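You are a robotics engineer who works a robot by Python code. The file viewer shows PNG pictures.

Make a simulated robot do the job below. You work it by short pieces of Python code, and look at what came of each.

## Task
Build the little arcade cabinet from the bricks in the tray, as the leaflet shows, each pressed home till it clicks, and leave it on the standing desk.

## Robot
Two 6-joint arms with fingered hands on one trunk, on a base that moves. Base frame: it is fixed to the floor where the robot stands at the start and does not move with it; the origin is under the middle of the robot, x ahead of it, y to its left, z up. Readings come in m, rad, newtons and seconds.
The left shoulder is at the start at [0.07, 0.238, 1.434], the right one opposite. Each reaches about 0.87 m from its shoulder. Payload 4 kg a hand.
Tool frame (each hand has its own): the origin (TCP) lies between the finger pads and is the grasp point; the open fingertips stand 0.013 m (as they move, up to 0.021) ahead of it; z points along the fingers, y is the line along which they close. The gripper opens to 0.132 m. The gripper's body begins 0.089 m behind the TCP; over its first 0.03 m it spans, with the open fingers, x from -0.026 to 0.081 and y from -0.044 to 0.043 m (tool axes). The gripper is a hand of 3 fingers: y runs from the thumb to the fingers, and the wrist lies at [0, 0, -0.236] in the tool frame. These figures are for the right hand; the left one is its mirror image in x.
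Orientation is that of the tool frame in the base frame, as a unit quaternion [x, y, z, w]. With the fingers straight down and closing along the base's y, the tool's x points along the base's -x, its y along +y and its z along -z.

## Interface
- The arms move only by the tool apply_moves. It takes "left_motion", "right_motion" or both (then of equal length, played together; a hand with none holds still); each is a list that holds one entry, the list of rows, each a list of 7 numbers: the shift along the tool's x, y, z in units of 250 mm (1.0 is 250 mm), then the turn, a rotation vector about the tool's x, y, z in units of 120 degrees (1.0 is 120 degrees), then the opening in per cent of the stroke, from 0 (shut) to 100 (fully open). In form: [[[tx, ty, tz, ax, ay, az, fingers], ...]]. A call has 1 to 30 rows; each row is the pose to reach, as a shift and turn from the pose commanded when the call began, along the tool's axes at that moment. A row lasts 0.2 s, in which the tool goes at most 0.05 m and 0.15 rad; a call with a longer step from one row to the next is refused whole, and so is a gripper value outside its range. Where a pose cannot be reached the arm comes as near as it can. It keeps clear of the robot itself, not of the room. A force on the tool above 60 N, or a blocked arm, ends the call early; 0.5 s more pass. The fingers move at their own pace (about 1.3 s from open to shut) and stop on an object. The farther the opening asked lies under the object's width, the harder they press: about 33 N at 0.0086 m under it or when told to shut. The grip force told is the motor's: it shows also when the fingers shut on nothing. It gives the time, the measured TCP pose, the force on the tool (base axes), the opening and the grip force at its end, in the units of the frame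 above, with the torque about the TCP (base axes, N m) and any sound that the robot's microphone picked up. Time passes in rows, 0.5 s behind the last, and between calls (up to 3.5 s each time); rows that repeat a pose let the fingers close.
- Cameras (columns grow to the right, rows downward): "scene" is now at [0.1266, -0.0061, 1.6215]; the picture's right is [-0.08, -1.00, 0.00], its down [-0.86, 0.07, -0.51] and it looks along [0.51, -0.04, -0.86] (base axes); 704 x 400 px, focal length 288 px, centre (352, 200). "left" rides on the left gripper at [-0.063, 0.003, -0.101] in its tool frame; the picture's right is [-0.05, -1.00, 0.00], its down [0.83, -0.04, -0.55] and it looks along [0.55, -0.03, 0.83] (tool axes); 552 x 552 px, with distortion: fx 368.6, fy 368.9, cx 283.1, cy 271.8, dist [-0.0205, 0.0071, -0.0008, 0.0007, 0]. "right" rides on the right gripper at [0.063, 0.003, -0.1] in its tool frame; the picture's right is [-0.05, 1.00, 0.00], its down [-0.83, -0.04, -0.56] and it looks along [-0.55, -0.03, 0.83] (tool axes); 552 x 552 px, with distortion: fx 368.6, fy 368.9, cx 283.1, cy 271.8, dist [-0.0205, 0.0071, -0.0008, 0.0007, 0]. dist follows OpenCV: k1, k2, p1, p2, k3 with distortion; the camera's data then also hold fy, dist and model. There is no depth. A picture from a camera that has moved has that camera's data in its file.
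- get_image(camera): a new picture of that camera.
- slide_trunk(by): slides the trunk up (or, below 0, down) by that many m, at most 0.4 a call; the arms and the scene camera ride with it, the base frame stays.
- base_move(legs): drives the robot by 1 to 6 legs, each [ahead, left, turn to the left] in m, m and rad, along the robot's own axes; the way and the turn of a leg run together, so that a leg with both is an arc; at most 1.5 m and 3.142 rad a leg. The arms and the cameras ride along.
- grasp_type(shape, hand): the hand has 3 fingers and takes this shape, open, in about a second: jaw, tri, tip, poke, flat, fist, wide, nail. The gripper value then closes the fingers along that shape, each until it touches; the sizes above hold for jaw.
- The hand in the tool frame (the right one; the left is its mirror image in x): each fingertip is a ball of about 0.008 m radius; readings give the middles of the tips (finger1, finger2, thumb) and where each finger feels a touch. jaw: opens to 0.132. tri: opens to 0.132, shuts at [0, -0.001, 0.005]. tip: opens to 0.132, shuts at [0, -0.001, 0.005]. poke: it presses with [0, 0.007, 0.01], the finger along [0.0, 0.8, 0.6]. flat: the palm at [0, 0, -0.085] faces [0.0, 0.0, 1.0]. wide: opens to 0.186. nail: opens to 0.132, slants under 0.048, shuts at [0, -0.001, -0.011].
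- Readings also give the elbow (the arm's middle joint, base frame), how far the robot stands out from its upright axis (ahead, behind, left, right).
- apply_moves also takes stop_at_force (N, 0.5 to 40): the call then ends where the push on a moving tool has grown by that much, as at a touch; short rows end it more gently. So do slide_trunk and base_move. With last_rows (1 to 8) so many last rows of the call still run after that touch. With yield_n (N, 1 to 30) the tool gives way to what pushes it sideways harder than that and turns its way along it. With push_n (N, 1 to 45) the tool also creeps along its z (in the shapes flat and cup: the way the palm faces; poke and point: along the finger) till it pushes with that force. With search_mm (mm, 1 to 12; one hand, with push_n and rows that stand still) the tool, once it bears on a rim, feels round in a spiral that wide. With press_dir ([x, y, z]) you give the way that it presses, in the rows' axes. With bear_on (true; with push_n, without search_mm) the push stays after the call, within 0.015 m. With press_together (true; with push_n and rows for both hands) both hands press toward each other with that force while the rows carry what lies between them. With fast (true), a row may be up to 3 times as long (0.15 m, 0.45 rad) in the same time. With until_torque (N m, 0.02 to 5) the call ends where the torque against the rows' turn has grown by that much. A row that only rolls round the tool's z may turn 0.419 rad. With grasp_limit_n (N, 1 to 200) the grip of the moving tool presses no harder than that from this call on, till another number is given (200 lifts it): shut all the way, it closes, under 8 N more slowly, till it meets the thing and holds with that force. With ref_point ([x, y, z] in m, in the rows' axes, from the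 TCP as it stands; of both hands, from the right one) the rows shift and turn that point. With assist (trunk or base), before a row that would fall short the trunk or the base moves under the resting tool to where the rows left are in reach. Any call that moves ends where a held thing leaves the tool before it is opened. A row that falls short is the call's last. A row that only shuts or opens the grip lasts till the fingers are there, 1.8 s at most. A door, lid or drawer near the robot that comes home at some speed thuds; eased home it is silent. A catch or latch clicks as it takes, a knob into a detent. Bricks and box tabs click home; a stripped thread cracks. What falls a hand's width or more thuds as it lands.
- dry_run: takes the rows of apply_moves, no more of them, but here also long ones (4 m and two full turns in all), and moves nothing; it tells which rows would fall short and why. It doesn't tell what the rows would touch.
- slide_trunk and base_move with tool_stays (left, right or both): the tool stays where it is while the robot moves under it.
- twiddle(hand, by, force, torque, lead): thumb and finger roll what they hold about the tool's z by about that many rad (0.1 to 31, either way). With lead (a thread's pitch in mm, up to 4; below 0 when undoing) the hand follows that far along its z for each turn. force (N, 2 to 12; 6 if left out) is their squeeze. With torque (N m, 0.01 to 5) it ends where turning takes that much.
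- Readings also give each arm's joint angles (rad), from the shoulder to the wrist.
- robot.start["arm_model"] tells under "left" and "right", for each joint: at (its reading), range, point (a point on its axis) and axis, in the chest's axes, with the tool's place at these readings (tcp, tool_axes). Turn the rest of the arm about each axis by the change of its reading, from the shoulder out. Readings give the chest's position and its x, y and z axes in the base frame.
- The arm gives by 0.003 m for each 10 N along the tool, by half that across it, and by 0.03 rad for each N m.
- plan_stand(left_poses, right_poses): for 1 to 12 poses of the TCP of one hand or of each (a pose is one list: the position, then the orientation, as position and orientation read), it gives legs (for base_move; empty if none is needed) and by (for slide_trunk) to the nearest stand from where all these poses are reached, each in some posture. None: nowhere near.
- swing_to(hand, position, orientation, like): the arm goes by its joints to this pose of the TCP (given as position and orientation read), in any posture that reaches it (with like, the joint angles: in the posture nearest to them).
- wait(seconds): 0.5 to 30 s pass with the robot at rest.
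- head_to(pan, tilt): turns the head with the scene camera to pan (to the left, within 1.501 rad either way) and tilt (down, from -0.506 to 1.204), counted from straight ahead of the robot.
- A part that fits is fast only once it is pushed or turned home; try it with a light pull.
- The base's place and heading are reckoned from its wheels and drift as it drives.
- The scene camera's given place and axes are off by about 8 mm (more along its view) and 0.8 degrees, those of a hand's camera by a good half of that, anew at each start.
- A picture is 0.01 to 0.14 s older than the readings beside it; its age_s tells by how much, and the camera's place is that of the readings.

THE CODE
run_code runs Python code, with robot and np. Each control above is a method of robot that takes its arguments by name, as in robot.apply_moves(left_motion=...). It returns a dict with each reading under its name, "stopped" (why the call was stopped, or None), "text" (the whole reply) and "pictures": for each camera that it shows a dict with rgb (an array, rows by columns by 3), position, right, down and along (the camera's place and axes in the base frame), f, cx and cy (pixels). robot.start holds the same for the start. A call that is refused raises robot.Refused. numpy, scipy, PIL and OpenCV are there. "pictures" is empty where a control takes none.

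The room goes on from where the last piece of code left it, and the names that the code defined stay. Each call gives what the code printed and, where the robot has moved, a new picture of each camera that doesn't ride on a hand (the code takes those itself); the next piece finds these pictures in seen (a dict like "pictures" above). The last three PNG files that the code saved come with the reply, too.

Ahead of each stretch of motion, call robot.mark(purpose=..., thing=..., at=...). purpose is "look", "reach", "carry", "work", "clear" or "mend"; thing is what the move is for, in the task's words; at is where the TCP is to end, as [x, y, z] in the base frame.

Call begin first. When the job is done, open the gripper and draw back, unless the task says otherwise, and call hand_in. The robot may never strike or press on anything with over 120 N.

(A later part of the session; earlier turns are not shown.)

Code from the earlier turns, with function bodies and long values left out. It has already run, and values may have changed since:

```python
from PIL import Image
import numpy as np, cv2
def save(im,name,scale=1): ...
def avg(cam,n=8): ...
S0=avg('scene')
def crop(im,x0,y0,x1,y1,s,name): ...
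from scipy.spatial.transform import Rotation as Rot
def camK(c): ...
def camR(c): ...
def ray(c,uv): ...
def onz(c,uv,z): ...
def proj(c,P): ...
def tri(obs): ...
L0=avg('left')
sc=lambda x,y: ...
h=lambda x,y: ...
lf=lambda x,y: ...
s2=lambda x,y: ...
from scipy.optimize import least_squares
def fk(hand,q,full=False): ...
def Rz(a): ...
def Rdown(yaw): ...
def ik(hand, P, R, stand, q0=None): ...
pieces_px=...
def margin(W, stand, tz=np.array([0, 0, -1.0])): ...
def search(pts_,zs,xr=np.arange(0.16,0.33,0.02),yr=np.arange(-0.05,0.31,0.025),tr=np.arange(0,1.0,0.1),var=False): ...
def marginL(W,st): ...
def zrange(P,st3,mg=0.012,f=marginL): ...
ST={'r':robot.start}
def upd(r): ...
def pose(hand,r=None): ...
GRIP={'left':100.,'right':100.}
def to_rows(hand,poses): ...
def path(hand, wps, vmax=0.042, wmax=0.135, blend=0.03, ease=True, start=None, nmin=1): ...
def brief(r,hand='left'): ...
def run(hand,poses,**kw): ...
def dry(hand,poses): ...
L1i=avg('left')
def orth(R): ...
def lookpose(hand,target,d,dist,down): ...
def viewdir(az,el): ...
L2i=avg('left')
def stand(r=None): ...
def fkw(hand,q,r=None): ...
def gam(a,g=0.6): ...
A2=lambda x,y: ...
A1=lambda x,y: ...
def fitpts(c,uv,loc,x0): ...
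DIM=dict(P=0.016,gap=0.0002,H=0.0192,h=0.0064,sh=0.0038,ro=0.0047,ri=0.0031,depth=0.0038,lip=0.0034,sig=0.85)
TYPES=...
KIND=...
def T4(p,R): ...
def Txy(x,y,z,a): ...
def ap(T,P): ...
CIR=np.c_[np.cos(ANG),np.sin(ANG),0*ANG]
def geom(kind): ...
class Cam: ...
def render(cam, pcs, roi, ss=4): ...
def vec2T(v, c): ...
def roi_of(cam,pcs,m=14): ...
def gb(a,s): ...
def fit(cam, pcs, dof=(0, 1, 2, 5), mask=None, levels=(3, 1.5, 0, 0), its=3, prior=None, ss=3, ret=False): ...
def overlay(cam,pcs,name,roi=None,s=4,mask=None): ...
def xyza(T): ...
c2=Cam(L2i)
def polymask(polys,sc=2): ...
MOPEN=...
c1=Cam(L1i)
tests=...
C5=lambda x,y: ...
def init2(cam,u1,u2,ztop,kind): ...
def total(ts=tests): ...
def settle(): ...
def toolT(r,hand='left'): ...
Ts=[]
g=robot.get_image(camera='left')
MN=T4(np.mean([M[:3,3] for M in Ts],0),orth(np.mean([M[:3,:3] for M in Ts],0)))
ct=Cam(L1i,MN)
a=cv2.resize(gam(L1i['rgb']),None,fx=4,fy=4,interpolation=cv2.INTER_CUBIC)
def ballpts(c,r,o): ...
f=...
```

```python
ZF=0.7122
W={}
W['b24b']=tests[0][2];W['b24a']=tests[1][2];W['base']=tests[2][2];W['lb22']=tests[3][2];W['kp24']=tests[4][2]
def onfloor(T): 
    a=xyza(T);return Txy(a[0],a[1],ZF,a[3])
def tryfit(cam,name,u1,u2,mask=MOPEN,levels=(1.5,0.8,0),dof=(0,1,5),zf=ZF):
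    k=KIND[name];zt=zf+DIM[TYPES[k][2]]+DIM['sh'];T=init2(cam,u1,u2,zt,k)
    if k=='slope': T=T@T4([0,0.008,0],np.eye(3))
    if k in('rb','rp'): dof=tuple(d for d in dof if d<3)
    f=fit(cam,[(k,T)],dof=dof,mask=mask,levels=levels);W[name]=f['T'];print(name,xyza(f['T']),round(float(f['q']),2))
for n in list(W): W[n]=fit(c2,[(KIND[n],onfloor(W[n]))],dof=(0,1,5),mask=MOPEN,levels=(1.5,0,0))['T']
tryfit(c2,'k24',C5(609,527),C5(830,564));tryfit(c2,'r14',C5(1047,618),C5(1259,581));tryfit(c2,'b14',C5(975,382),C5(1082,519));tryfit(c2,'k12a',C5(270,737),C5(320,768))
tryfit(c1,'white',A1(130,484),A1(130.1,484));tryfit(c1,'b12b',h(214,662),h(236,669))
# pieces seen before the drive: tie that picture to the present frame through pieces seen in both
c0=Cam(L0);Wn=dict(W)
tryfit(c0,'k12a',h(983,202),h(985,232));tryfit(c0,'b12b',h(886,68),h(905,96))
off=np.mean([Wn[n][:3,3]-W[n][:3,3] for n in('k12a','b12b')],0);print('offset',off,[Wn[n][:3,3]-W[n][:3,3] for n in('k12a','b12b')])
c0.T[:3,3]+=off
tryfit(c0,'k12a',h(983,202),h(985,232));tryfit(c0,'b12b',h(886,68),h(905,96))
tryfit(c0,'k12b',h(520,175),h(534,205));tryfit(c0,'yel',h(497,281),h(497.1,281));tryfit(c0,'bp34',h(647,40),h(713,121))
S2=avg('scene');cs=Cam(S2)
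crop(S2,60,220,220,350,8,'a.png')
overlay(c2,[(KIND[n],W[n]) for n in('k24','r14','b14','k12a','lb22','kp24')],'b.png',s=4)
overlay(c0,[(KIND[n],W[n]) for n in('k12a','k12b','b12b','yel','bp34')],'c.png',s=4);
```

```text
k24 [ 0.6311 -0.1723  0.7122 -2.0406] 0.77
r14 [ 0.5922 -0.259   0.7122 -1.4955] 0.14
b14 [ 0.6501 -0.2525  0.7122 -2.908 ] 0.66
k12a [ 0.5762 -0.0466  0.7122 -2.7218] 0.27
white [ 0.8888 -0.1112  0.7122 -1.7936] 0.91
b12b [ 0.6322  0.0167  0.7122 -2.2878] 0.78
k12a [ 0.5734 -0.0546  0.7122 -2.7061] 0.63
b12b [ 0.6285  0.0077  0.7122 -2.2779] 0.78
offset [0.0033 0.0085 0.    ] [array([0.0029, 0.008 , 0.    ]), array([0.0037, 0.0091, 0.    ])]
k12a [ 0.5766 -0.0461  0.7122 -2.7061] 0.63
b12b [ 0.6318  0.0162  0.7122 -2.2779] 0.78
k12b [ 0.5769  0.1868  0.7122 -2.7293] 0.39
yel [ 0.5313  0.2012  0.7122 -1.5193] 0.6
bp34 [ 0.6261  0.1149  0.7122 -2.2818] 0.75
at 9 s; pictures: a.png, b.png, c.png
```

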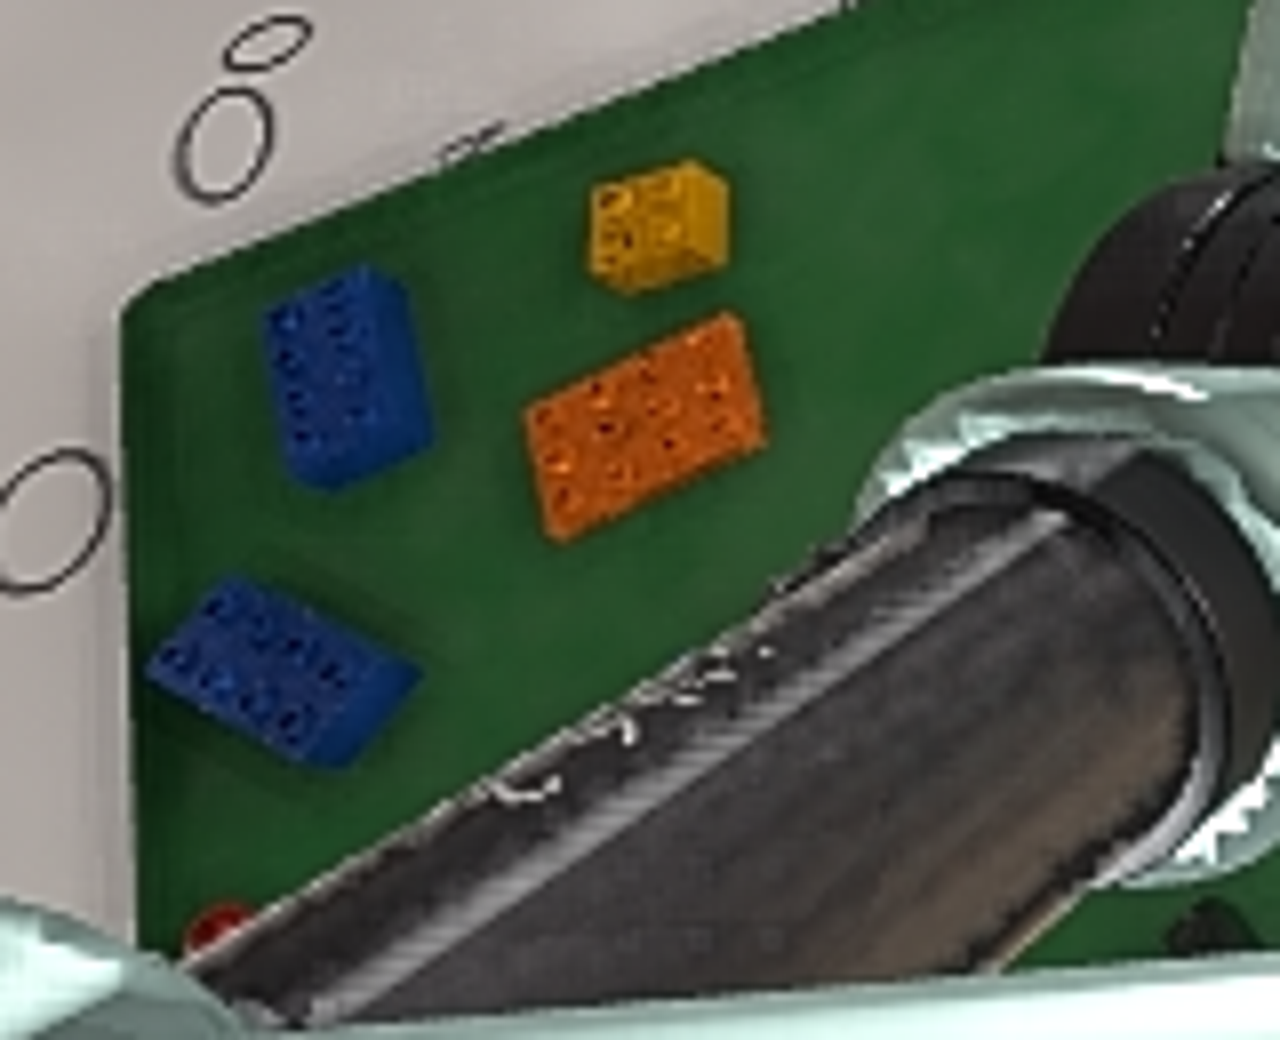

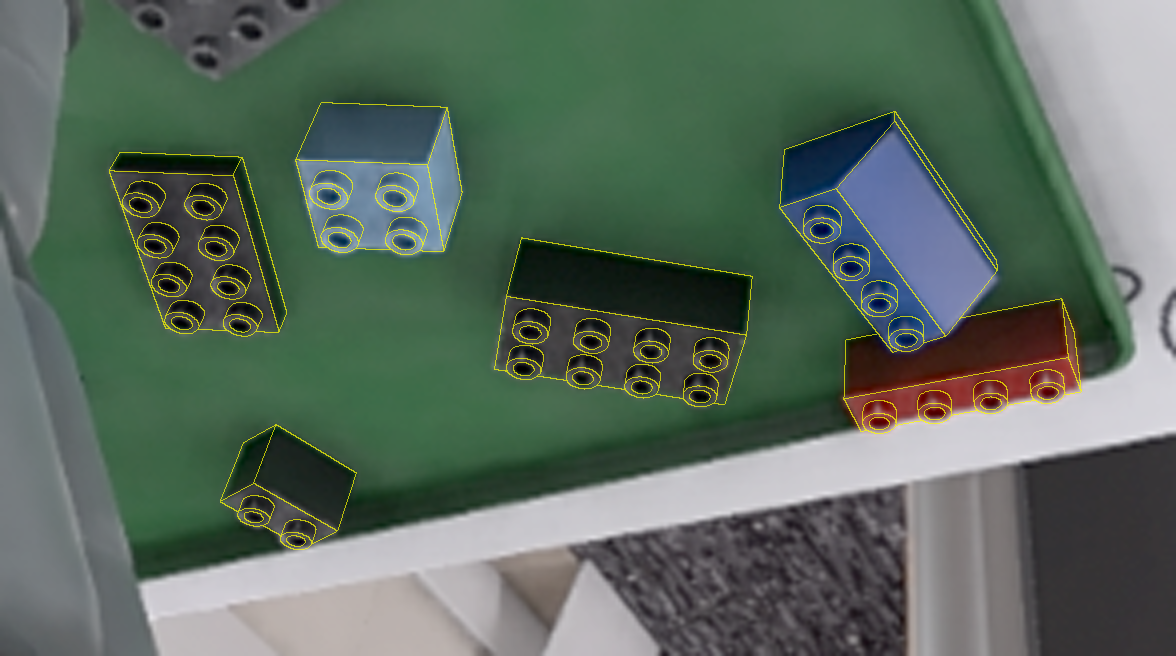

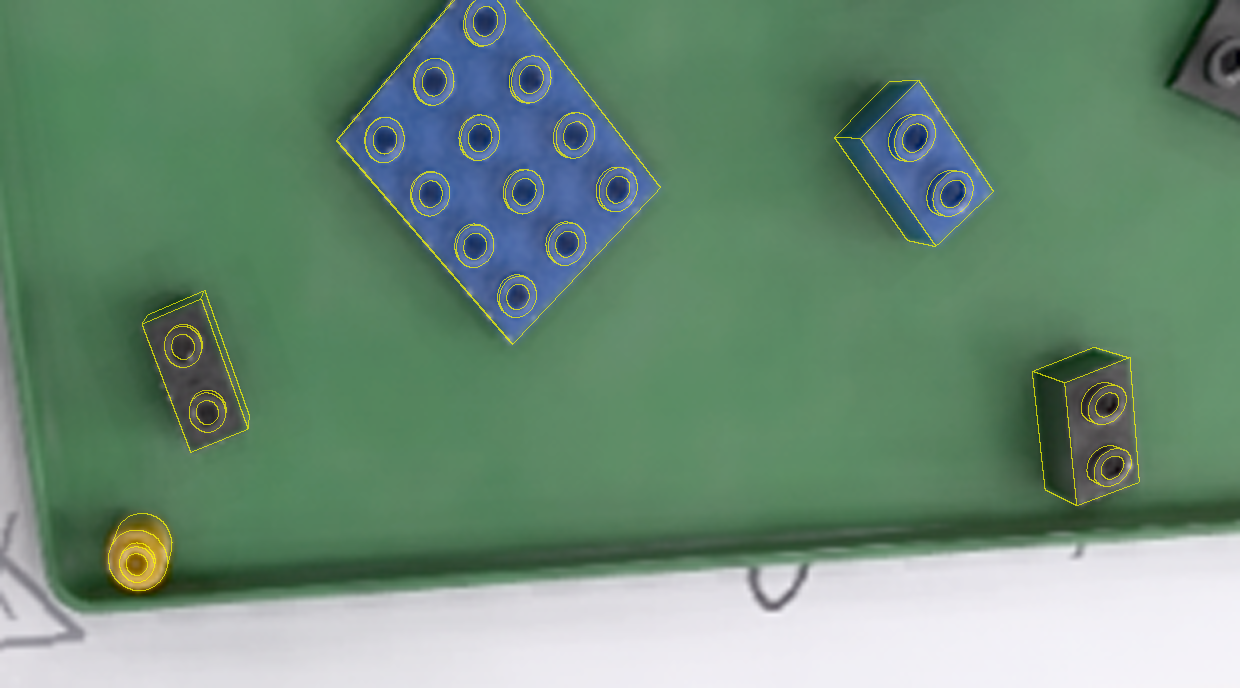

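```python
# correct the scene camera of the start with pieces known from the hand camera
cS0=Cam(S0);kn=['b24a','b24b','base','lb22','kp24','k24','b12b','bp34','k12b','k12a','yel','white']
obs=[]
for n in kn:
    T=W[n].copy();d=cS0.onz(sc(*pieces_px[n]),ZF+DIM[TYPES[KIND[n]][2]])-T[:3,3];T[:2,3]+=d[:2]
    f=fit(cS0,[(KIND[n],T)],dof=(0,1),levels=(1,0,0));top=ap(f['T'],[0,0,0.006]);obs.append((ap(W[n],[0,0,0.006]),cS0.proj(top)[0]))
T0=cS0.T.copy()
def fe(v):
    cS0.T=vec2T(v,T0[:3,3])@T0;return np.r_[(cS0.proj([o[0] for o in obs])-[o[1] for o in obs]).ravel(),v[:3]/0.03]
s=least_squares(fe,np.zeros(6));fe(s.x);print(s.x,np.abs(s.fun).max())
def scfit(n,a0):
    p=cS0.onz(sc(*pieces_px[n]),ZF+DIM[TYPES[KIND[n]][2]]);best=None
    for a in a0:
        f=fit(cS0,[(KIND[n],Txy(p[0],p[1],ZF,a))],dof=(0,1,5) if KIND[n]!='rp' else (0,1),levels=(1,0,0))
        if best is None or f['q']>best['q']:best=f
    W[n]=best['T'];print(n,xyza(W[n]),best['q'])
scfit('b24c',[-1.25]);scfit('b24d',[0.75,0.9]);scfit('b12a',[-1.6]);scfit('y22',[0,-0.1]);scfit('op34',[-1.45]);scfit('red',[0]);scfit('b24e',[0.0,0.15])
cS2=Cam(S2);K8=lambda x,y:(60+x/8-.5,220+y/8-.5)
d=W['op34'][:3,3]-cS2.onz(K8(643,425),ZF+0.008);d[2]=0;cS2.T[:3,3]+=d;print(d)
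tryfit(cS2,'b24e',K8(311,311),K8(336,425),mask=None,levels=(1,0));tryfit(cS2,'b24d',K8(197,633),K8(312,701),mask=None,levels=(1,0))
overlay(cS2,[(KIND[n],W[n]) for n in('b24e','b24d','y22','op34','red')],'a.png',s=8,roi=(60,220,200,350))
crop(gam(L2i['rgb']),130,0,360,215,5,'b.png');crop(gam(L1i['rgb']),170,0,290,180,6,'c.png')
```

```text
[-0.0051  0.0133  0.0017  0.0053  0.0068  0.0076] 1.100950776863101
b24c [ 0.6933  0.0168  0.7122 -1.2725] 0.61726874
b24d [0.7599 0.2168 0.7122 0.8313] 0.31982386
b12a [ 0.7117  0.0816  0.7122 -1.6776] 0.7321213
y22 [ 0.8732  0.1092  0.7122 -0.0572] 0.6241095
op34 [ 0.8026  0.1146  0.7122 -1.3591] 0.24258554
red [0.6887 0.2323 0.7122 0.    ] 0.23097277
b24e [0.8512 0.2096 0.7122 0.3308] 0.08349699
[-0.0134  0.0175  0.    ]
b24e [ 0.8518  0.2047  0.7122 -2.9271] 0.65
b24d [ 0.757   0.2156  0.7122 -2.3305] 0.28
at 9 s; pictures: a.png, b.png, c.png
```

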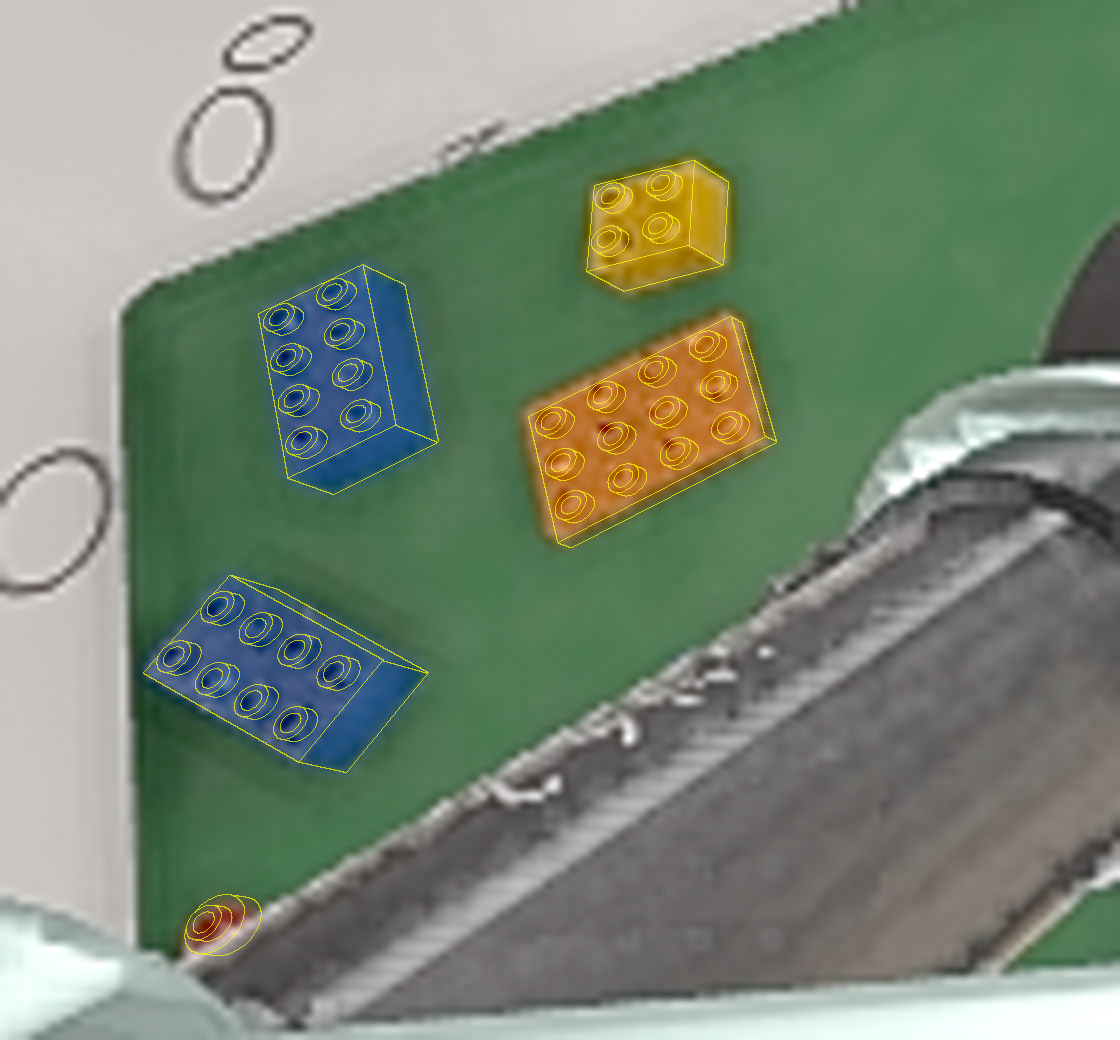

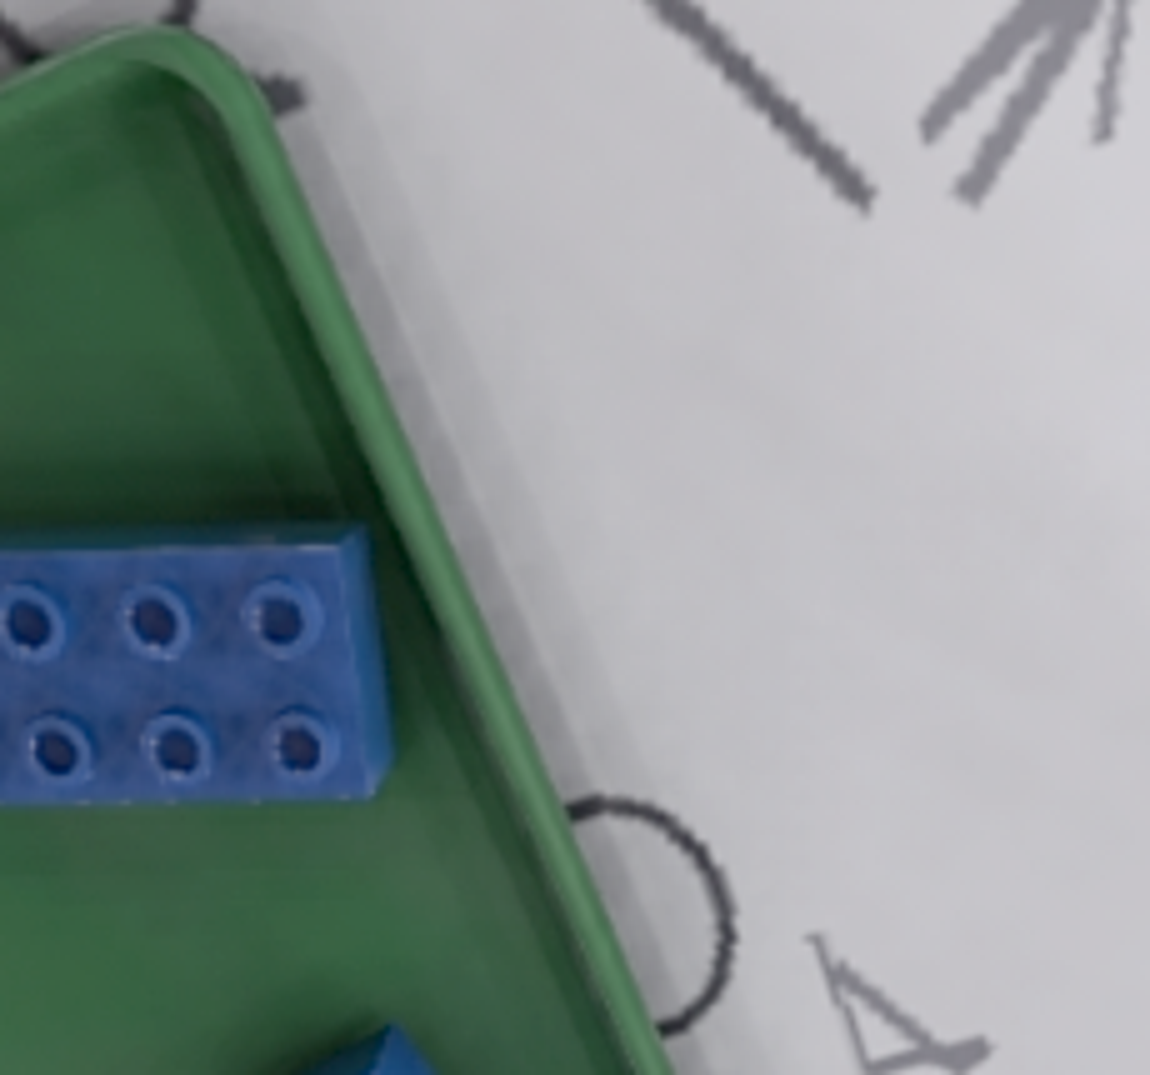

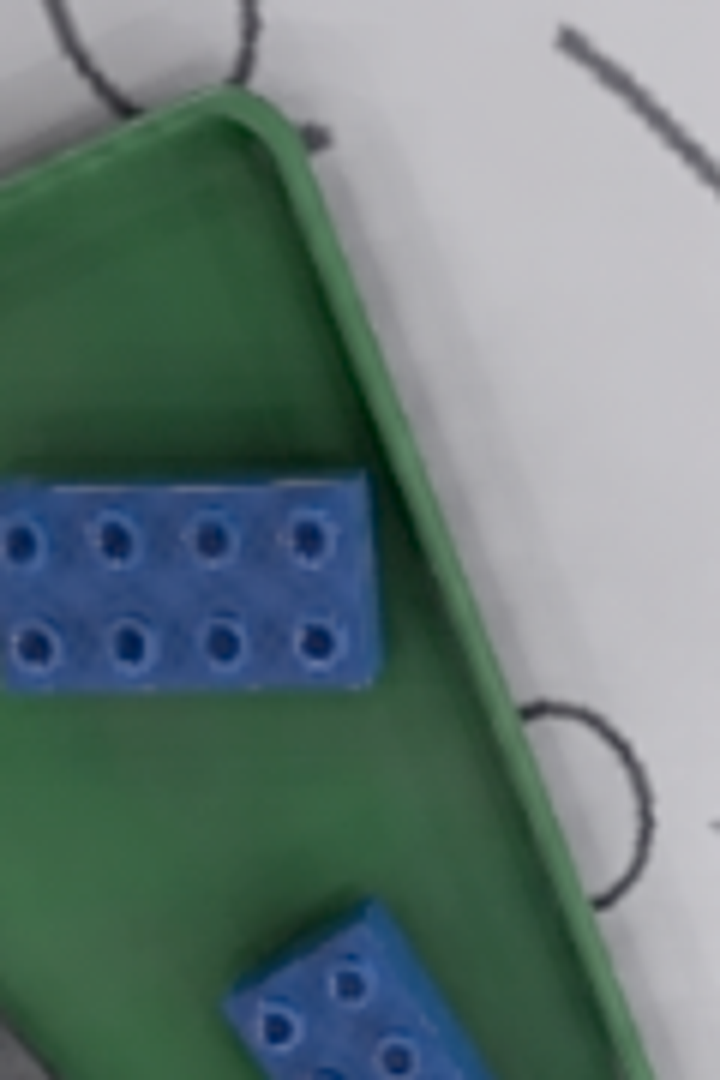

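```python
B5=lambda x,y:(130+x/5-.5,y/5-.5);C6=lambda x,y:(170+x/6-.5,y/6-.5)
for z in (0.715,0.72,0.725,0.73,0.735):
    print(z,'corner',c2.onz(B5(160,45),z),c1.onz(C6(228,100),z),'rim',c2.onz(B5(555,830),z),c1.onz(C6(520,760),z))
print('desk',tri([(L2i,B5(300,97)),(L1i,C6(326,137))]),tri([(L2i,B5(872,205)),(L1i,h(592,73))]))
print('floor junction',c2.onz([B5(170,100),B5(600,1060)],ZF))
ZR=0.724
rimR=c2.onz([B5(245,125),h(678,800)],ZR);rimF=c0.onz([h(500,302),h(1100,259)],ZR);rimL=c0.onz([h(416,10),h(449,270)],ZR);rimB=c1.onz([h(5,220),h(400,38)],ZR)
print(rimR,rimF,rimL,rimB,c2.onz([h(195,922),h(660,828)],ZR),sep='\n')
def topview(name='a.png',extra=()):
    S=2400;im=np.full((int(0.54*S),int(0.64*S),3),255,np.uint8)
    tp=lambda P:np.round(np.c_[(0.30-np.array(P)[:,1])*S,(1.02-np.array(P)[:,0])*S]).astype(np.int32)
    for l in (rimR,rimF,rimL,rimB):
        d=(l[1]-l[0])/np.linalg.norm(l[1]-l[0]);u=tp([l[0]-d,l[0]+d]);cv2.line(im,tuple(map(int,u[0])),tuple(map(int,u[1])),(0,130,0),8)
    for n,T in W.items():
        f,st,a,b,H=geom(KIND[n]);P=CIR*a if f is None else [(-a,-b,0),(a,-b,0),(a,b,0),(-a,b,0)]
        cv2.polylines(im,[tp(ap(T,P))],True,(0,0,0),2)
        for s_ in st: cv2.polylines(im,[tp(ap(T,s_+CIR*.0045))],True,(150,150,150),1)
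        u=tp([T[:3,3]])[0];cv2.putText(im,n,(int(u[0])-25,int(u[1])),0,0.7,(220,0,0),2)
    for P in extra: cv2.polylines(im,[tp(np.array(P)+CIR*.008)],True,(0,0,255),2)
    Image.fromarray(im).save(name)
topview()
```

```text
0.715 corner [ 0.9731 -0.2516  0.715 ] [ 0.9738 -0.2505  0.715 ] rim [ 0.8733 -0.271   0.715 ] [ 0.8671 -0.2702  0.715 ]
0.72 corner [ 0.9727 -0.2529  0.72  ] [ 0.9735 -0.2513  0.72  ] rim [ 0.8747 -0.2719  0.72  ] [ 0.8681 -0.2708  0.72  ]
0.725 corner [ 0.9722 -0.2542  0.725 ] [ 0.9732 -0.2521  0.725 ] rim [ 0.8762 -0.2728  0.725 ] [ 0.8691 -0.2714  0.725 ]
0.73 corner [ 0.9718 -0.2555  0.73  ] [ 0.973  -0.2529  0.73  ] rim [ 0.8776 -0.2737  0.73  ] [ 0.8701 -0.2719  0.73  ]
0.735 corner [ 0.9713 -0.2568  0.735 ] [ 0.9727 -0.2537  0.735 ] rim [ 0.8791 -0.2746  0.735 ] [ 0.8711 -0.2725  0.735 ]
desk (array([ 0.9664, -0.2608,  0.6894]), [array([-0. , -0.4]), array([-0. ,  0.2])]) (array([ 0.9417, -0.3272,  0.7863]), [array([-0. ,  0.1]), array([ 0. , -0.1])])
floor junction [[ 0.9681 -0.25    0.7122]
 [ 0.8358 -0.2672  0.7122]]
[[ 0.963  -0.2606  0.724 ]
 [ 0.6056 -0.3047  0.724 ]]
[[ 0.5176  0.2011  0.724 ]
 [ 0.5584 -0.1221  0.724 ]]
[[0.648  0.2401 0.724 ]
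 [0.5333 0.2288 0.724 ]]
[[ 0.9443 -0.0136  0.724 ]
 [ 0.9732 -0.2441  0.724 ]]
[[ 0.5485  0.0158  0.724 ]
 [ 0.583  -0.2914  0.724 ]]
at 9 s; pictures: a.png
```

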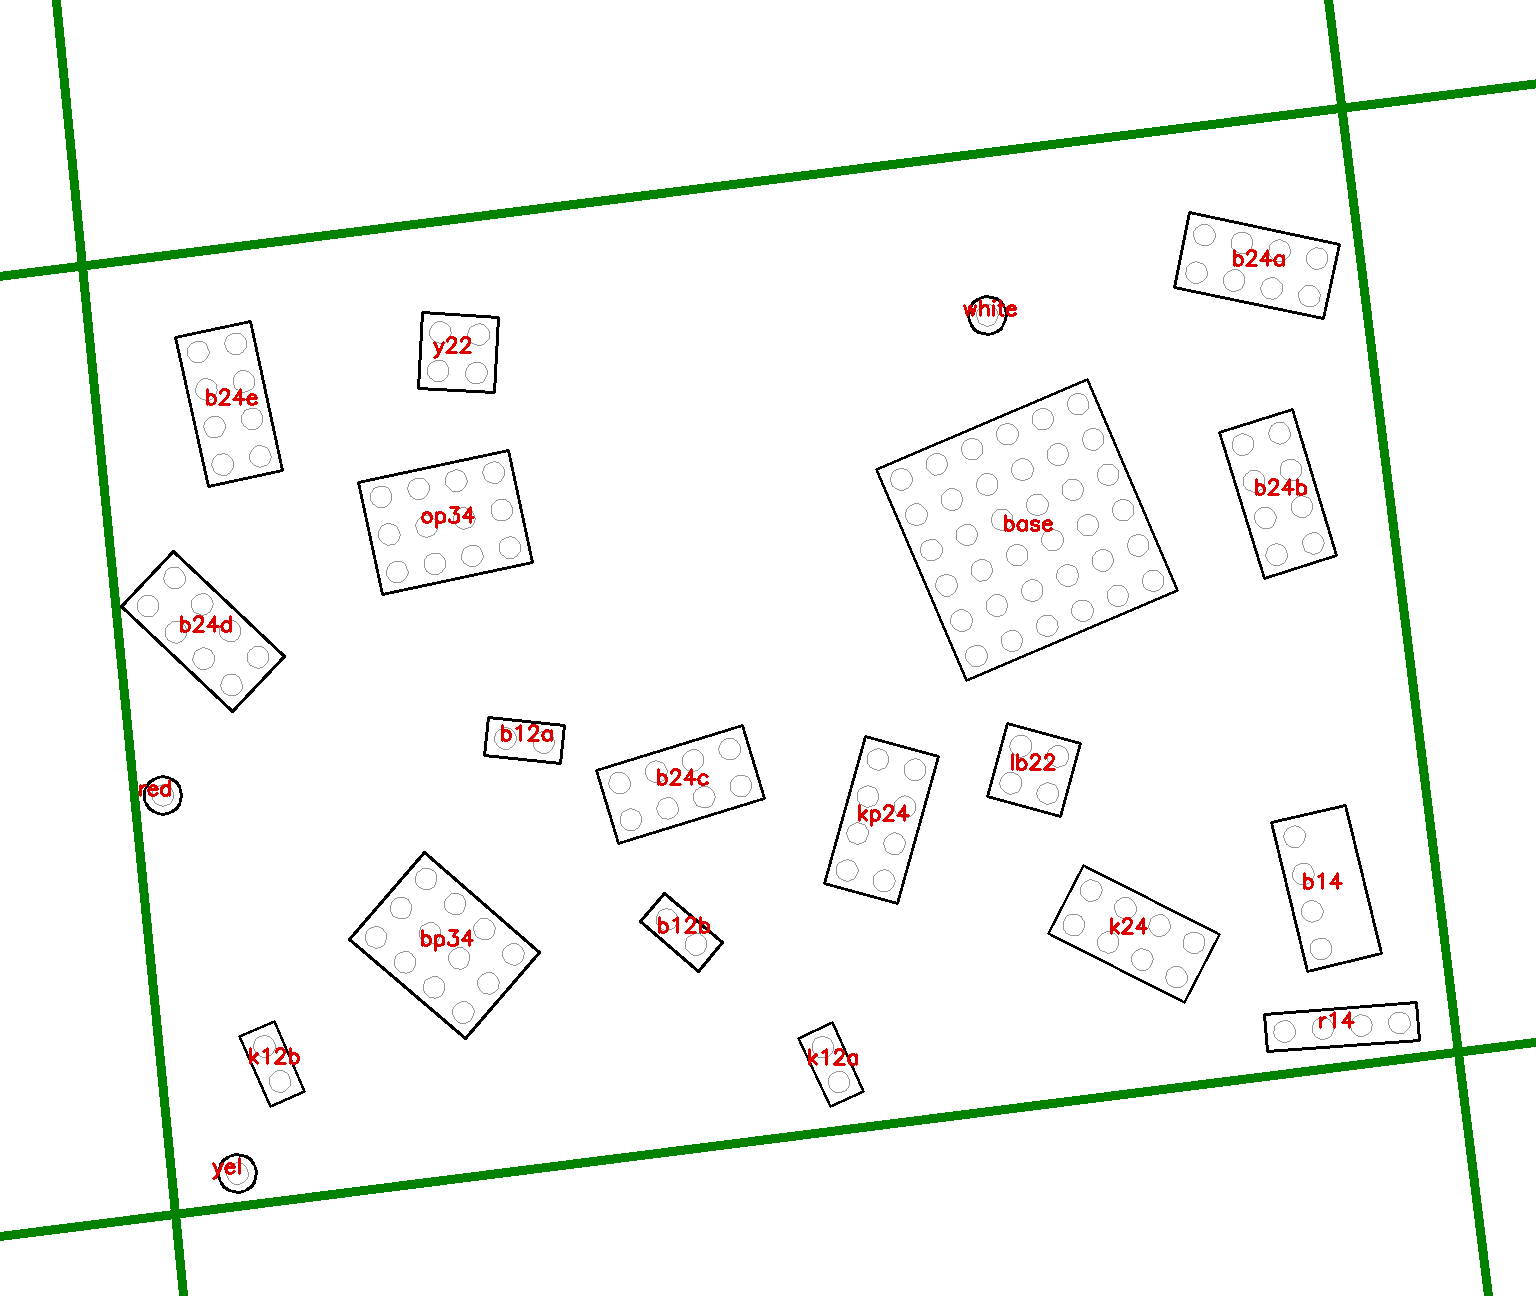

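```python
def az_el(v): return np.arctan2(v[1],v[0]),np.arcsin(-v[2]/np.linalg.norm(v))
campos=np.array([0.71,-0.575,0.865]);tgt=np.array([0.80,-0.128,0.76])
pP,RP=lookpose('right',tgt,tgt-campos,np.linalg.norm(tgt-campos),np.array([0,0,1.]))
print(pP,RP[:,2],pP-0.236*RP[:,2])
Rmid=lookpose('right',tgt,viewdir(np.radians(25),np.radians(24)),0.3,np.array([0,0,1.]))[1]
psR=path('right',[(np.array([0.85,-0.60,0.85]),Rmid,100),(pP,RP,100)])
q=ST['r']['right_joint angles']
for p,R,g in psR[::2]+psR[-1:]:
    q,e,m=ik('right',p,R,stand(),q);print(p,q,round(e,4))
print(len(psR),dry('right',psR))
a=xyza(W['b24a']);psL=path('left',[([a[0],a[1],ZF+0.075],Rdown(a[3]),40)],nmin=len(psR))
print(len(psL),dry('left',psL))
```

```text
[ 0.7323 -0.4627  0.8354] [ 0.1338  0.6721 -0.7283] [ 0.7007 -0.6213  1.0073]
[ 0.949  -0.6185  0.8617] [ 0.6195 -0.1642  0.      1.1414 -0.0417 -1.262  -1.7702] 0.0
[ 0.9009 -0.6095  0.856 ] [ 0.4549 -0.116   0.      1.3873  0.126  -1.3591 -2.0443] 0.0
[ 0.8499 -0.5963  0.85  ] [ 0.3207 -0.0516  0.      1.5627  0.314  -1.4512 -2.3039] 0.0
[ 0.8158 -0.5601  0.8458] [ 0.2491 -0.0359  0.      1.6266  0.4773 -1.5246 -2.5282] 0.0
[ 0.783  -0.5219  0.8417] [ 0.2038 -0.0461  0.      1.6481  0.5927 -1.6151 -2.7493] 0.0
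[ 0.7503 -0.4837  0.8376] [ 0.1761 -0.0822  0.      1.642   0.6534 -1.725  -2.9696] 0.0
[ 0.7323 -0.4627  0.8354] [ 0.1652 -0.1122  0.      1.6511  0.664  -1.8053 -3.002 ] 0.0166
[ 0.7323 -0.4627  0.8354] [ 0.1652 -0.1122  0.      1.6511  0.664  -1.8053 -3.002 ] 0.0166
13 right hand would fall short: row 12, 13 (row 12: joint 6 at its end (1 is at the shoulder); short by 0.007 m and 0.035 rad; another posture of the arm reaches the last pose; with assist the robot looks for a place from which the rows are in reach)
right fingertips at the last pose, as now bent (base frame): [[0.657, -0.459, 0.822], [0.659, -0.441, 0.838], [0.805, -0.475, 0.836]]
13 every row is in reach
left fingertips at the last pose, as now bent (base frame): [[0.978, -0.25, 0.783], [0.983, -0.226, 0.783], [0.834, -0.208, 0.784]]
at 9 s; pictures: scene
```

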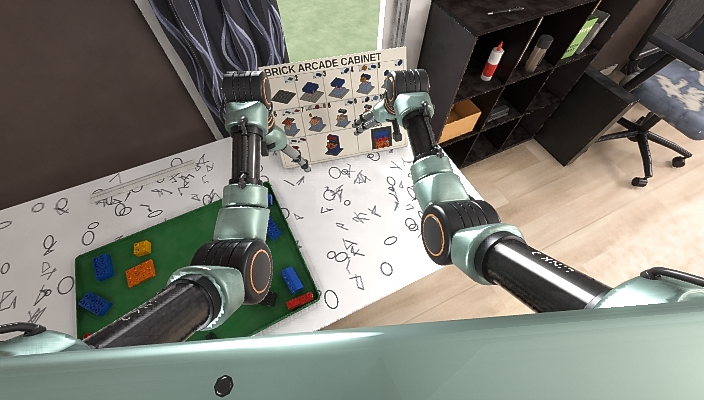

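```python
az,el=az_el(tgt-campos);d=viewdir(az-np.radians(12),el)
campos=np.array([0.71,-0.57,0.865])
pP,RP=lookpose('right',campos+d*0.4,d,0.4,np.array([0,0,1.]))
psR=path('right',[(np.array([0.85,-0.60,0.85]),Rmid,100),(pP,RP,100)],nmin=13)
psL=path('left',[([a[0],a[1],ZF+0.075],Rdown(a[3]),40)],nmin=len(psR))
print(len(psR),len(psL))
rows=dict(left_motion=[to_rows('left',psL)],right_motion=[to_rows('right',psR)])
t=robot.dry_run(**rows)['text'];print(t)
VIEWS=[]
def snap(tag='',n=6):
    im=avg('left',n);im['r']=ST['r'];im['tag']=tag;VIEWS.append(im);return im
if 'short' not in t:
    robot.mark(purpose='reach',thing='blue 2x4 brick (step 2)',at=[float(a[0]),float(a[1]),ZF+0.075])
    r=upd(robot.apply_moves(**rows));GRIP['left']=40;print(r['text'])
    V=snap('b24a pre');save(V,'a.png',2);Rv=avg('right');save(Rv['rgb'][::-1,::-1].copy(),'b.png',2)
```

```text
13 13
every row is in reach
left fingertips at the last pose, as now bent (base frame): [[0.978, -0.25, 0.783], [0.983, -0.226, 0.783], [0.834, -0.208, 0.784]]
right fingertips at the last pose, as now bent (base frame): [[0.683, -0.446, 0.822], [0.689, -0.429, 0.839], [0.825, -0.492, 0.836]]
time: 12.4
left_position: [0.9095, -0.2229, 0.7896]
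left_orientation: [0.775, 0.632, 0.001, -0.002]
left_ft_force: [0.7, 0.2, 0.2]
left_wrist_torque: [0.02, -0.01, -0.02]
left_gripper_width: 0.0523
left_grasp_force: 0.1
left_shape: jaw
left_fingertips: [[-0.0117, 0.0341, 0.0046], [0.0117, 0.0334, 0.0049], [-0.0002, -0.035, 0.0041]]
left_joint angles: [0.487, 0.01, 0.0, 1.248, 0.007, -1.735, 0.065]
left_elbow: [0.6007, -0.1385, 1.0038]
right_position: [0.7541, -0.4675, 0.8372]
right_orientation: [-0.529, 0.764, 0.193, 0.315]
right_ft_force: [-0.2, 0.6, 0.4]
right_wrist_torque: [0.01, 0.01, 0.01]
right_gripper_width: 0.1317
right_grasp_force: 0.0
right_shape: jaw
right_fingertips: [[0.0113, 0.0734, 0.0052], [-0.0117, 0.0741, 0.0043], [-0.0002, -0.0747, 0.0042]]
right_joint angles: [0.133, -0.138, 0.0, 1.681, 0.609, -1.658, -2.941]
right_elbow: [0.3856, -0.5318, 0.9608]
left joints allow a turn about the tool's z of: [2.967, -2.793]
right joints allow a turn about the tool's z of: [5.934, 0.0]
trunk travel left (down, up): [-0.72, 0.22]
robot x, y, heading: [0.3021, -0.3043, -0.272]
stands out: [0.633, 0.255, 0.294, 0.299]
chest position: [0.3029, -0.3062, 1.2748]
chest axes: [[0.9635, -0.2678, -0.0026], [0.2678, 0.9635, -0.0002], [0.0025, -0.0005, 1.0]]
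head pan, tilt: [-0.08, 1.033]
at 12 s; pictures: scene, a.png, b.png
```

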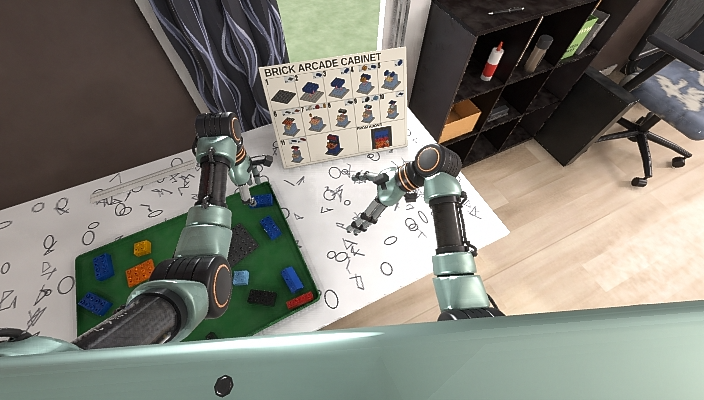

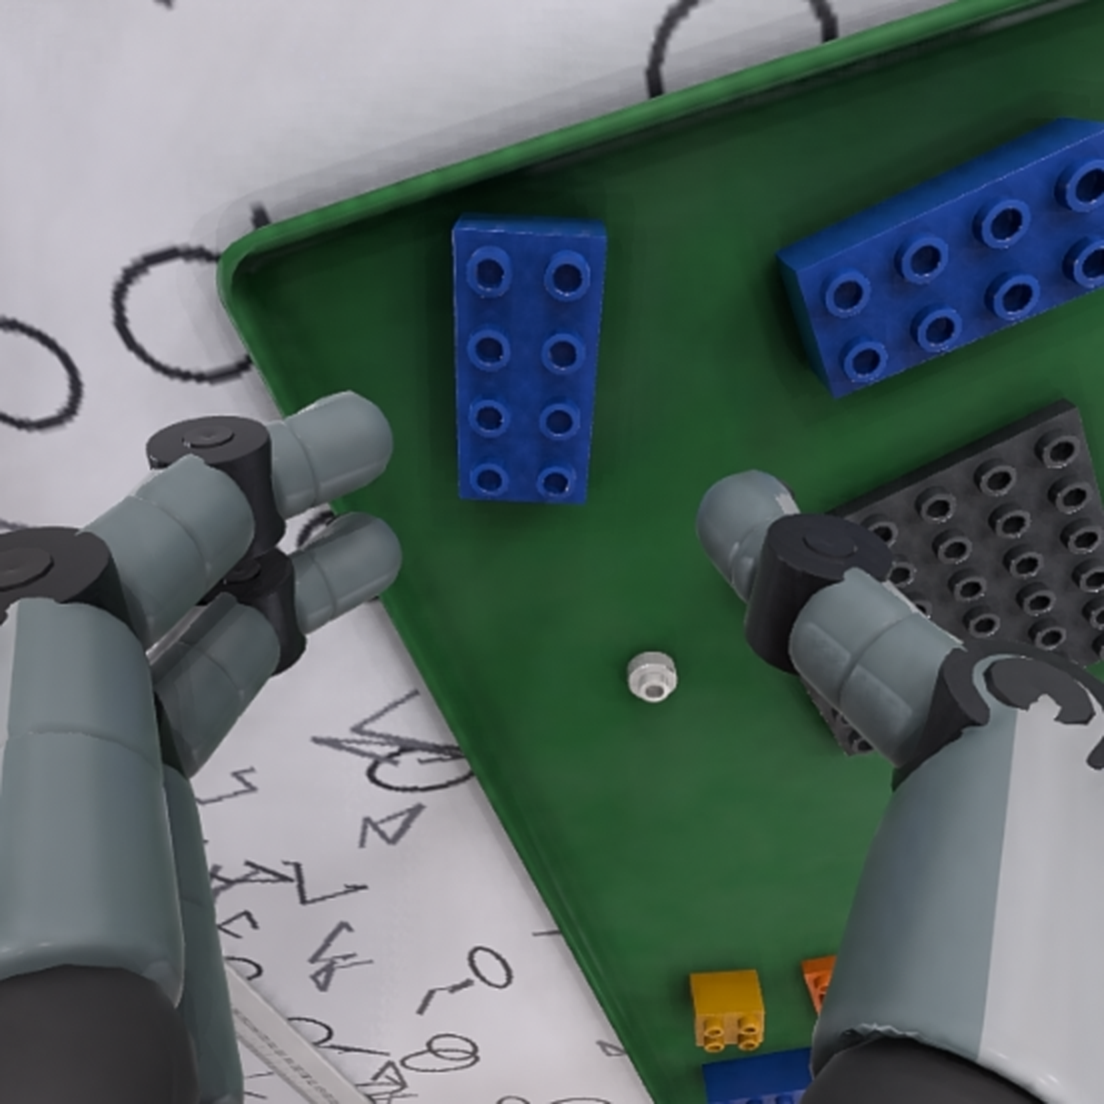

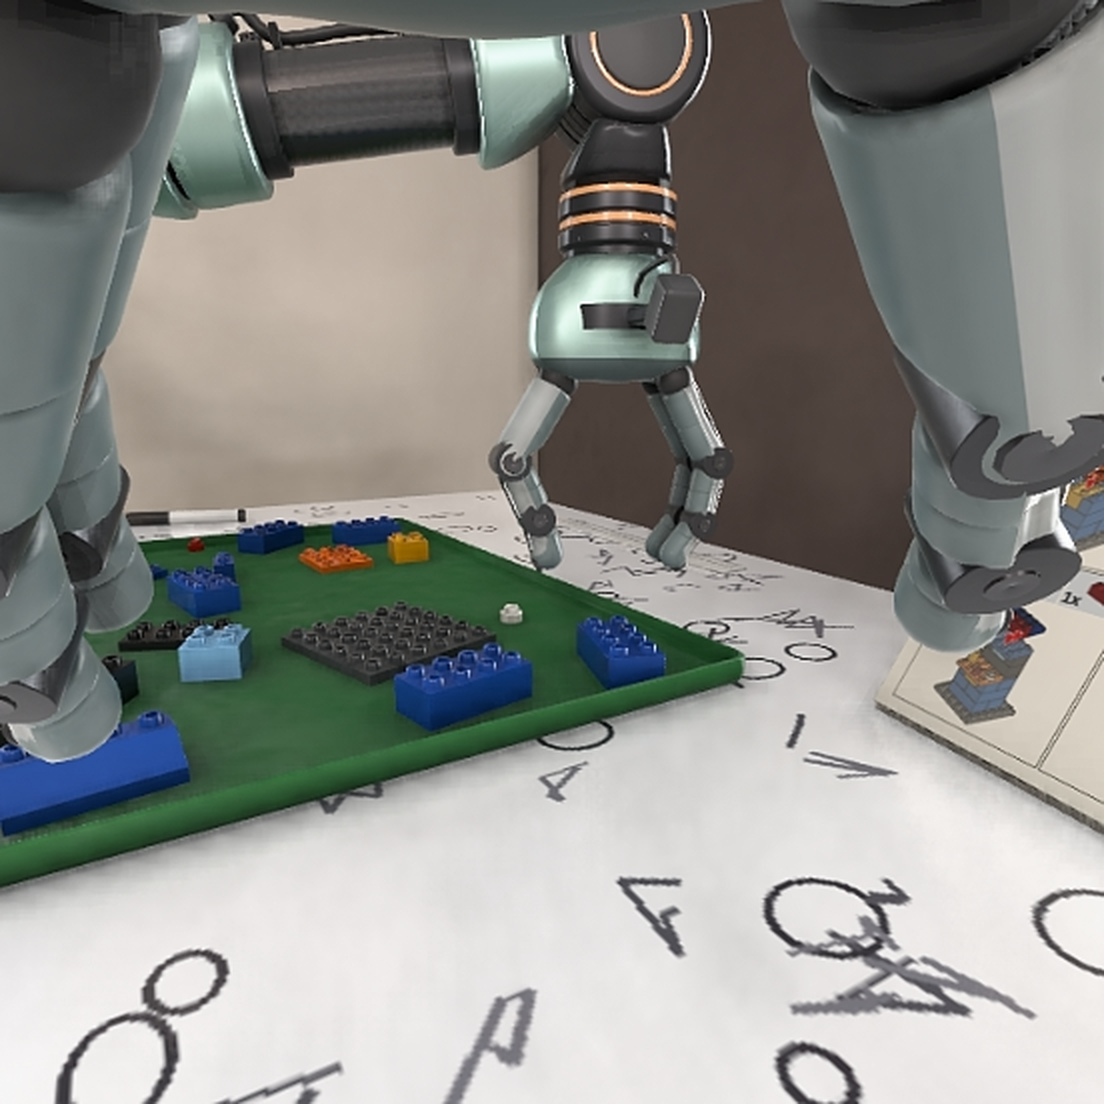

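```python
CAL=dict(d=np.eye(4))   # true camera = given camera @ d
def lcam(im): return Cam(im,T4(im['position'],camR(im))@CAL['d'])
def finger_chain(t):
    t=np.array(t,float);s=np.sign(t[1]) if abs(t[1])>1e-4 else 1;y=abs(t[1])
    sl=np.radians(np.interp(y,[0.008,0.034,0.075],[35,25,-5]))
    j3=np.array([y+0.024*np.sin(sl),t[2]-0.024*np.cos(sl)]);b=np.array([0.030,-0.088]);d=j3-b;D=np.linalg.norm(d)
    l1,l2=0.048,0.031
    if D>=l1+l2: j2=b+d*l1/(l1+l2)
    else:
        aa=(D*D+l1*l1-l2*l2)/(2*D);hh=np.sqrt(max(l1*l1-aa*aa,0));u=d/D;j2=b+u*aa+np.array([u[1],-u[0]])*hh
    return [t]+[np.array([t[0],s*p[0],p[1]]) for p in (j3,j2,b)]
def fmask(im,extra=0.0015):
    ct=Cam(im,MN@CAL['d']);m=np.ones((552,552),np.uint8);o=ct.T[:3,3]
    for t in im['r']['left_fingertips']:
        ch=finger_chain(t);rs=np.array([0.008,0.0115,0.0135,0.014])+extra*np.array([1,1.3,2,2])
        for i in range(3):
            for u0,u1 in((0,.5),(.5,1)):
                U=np.concatenate([ct.proj(ballpts(ch[i]+(ch[i+1]-ch[i])*u,rs[i]+(rs[i+1]-rs[i])*u,o)) for u in(u0,u1)])
                cv2.fillConvexPoly(m,cv2.convexHull(np.clip(np.round(U),-3000,3000).astype(np.int32)),0)
    return m>0
cv_=lcam(V);mk=fmask(V)
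for n in('b24a','b24b','base','white'):
    f=fit(cv_,[(KIND[n],W[n])],mask=mk,levels=(4,2.5,1.5),dof=(0,1));
    f=fit(cv_,[(KIND[n],f['T'])],mask=mk,levels=(1,0,0),dof=(0,1,2,5) if n!='white' else (0,1));print(n,xyza(f['T']),xyza(f['T'])-xyza(W[n]),f['q'],f['sig']);V[n]=f['T']
overlay(cv_,[(KIND[n],V[n]) for n in('b24a','b24b','base','white')],'a.png',roi=(0,0,552,552),s=2,mask=mk)
crop(gam(V['rgb']),100,170,460,340,4,'b.png')
crop(Rv['rgb'][::-1,::-1].copy(),230,150,390,360,6,'c.png')
```

```text
b24a [ 0.9102 -0.2258  0.7159 -1.7527] [ 0.0006 -0.0023  0.0037  0.0237] -0.047214985 [0.0001 0.0001 0.0003 0.0028]
b24b [ 0.8224 -0.2333  0.71   -2.8401] [ 0.0081 -0.001  -0.0022  0.0044] 0.70246726 [0.     0.     0.0001 0.0005]
base [ 0.8056 -0.1281  0.7146 -1.1623] [ 0.0063 -0.0003  0.0024  0.0059] 0.14002573 [0.0002 0.0002 0.0004 0.0032]
white [ 0.8974 -0.1141  0.7122 -1.7936] [ 0.0087 -0.003   0.      0.    ] 0.9098419 [0. 0.]
at 12 s; pictures: a.png, b.png, c.png
```

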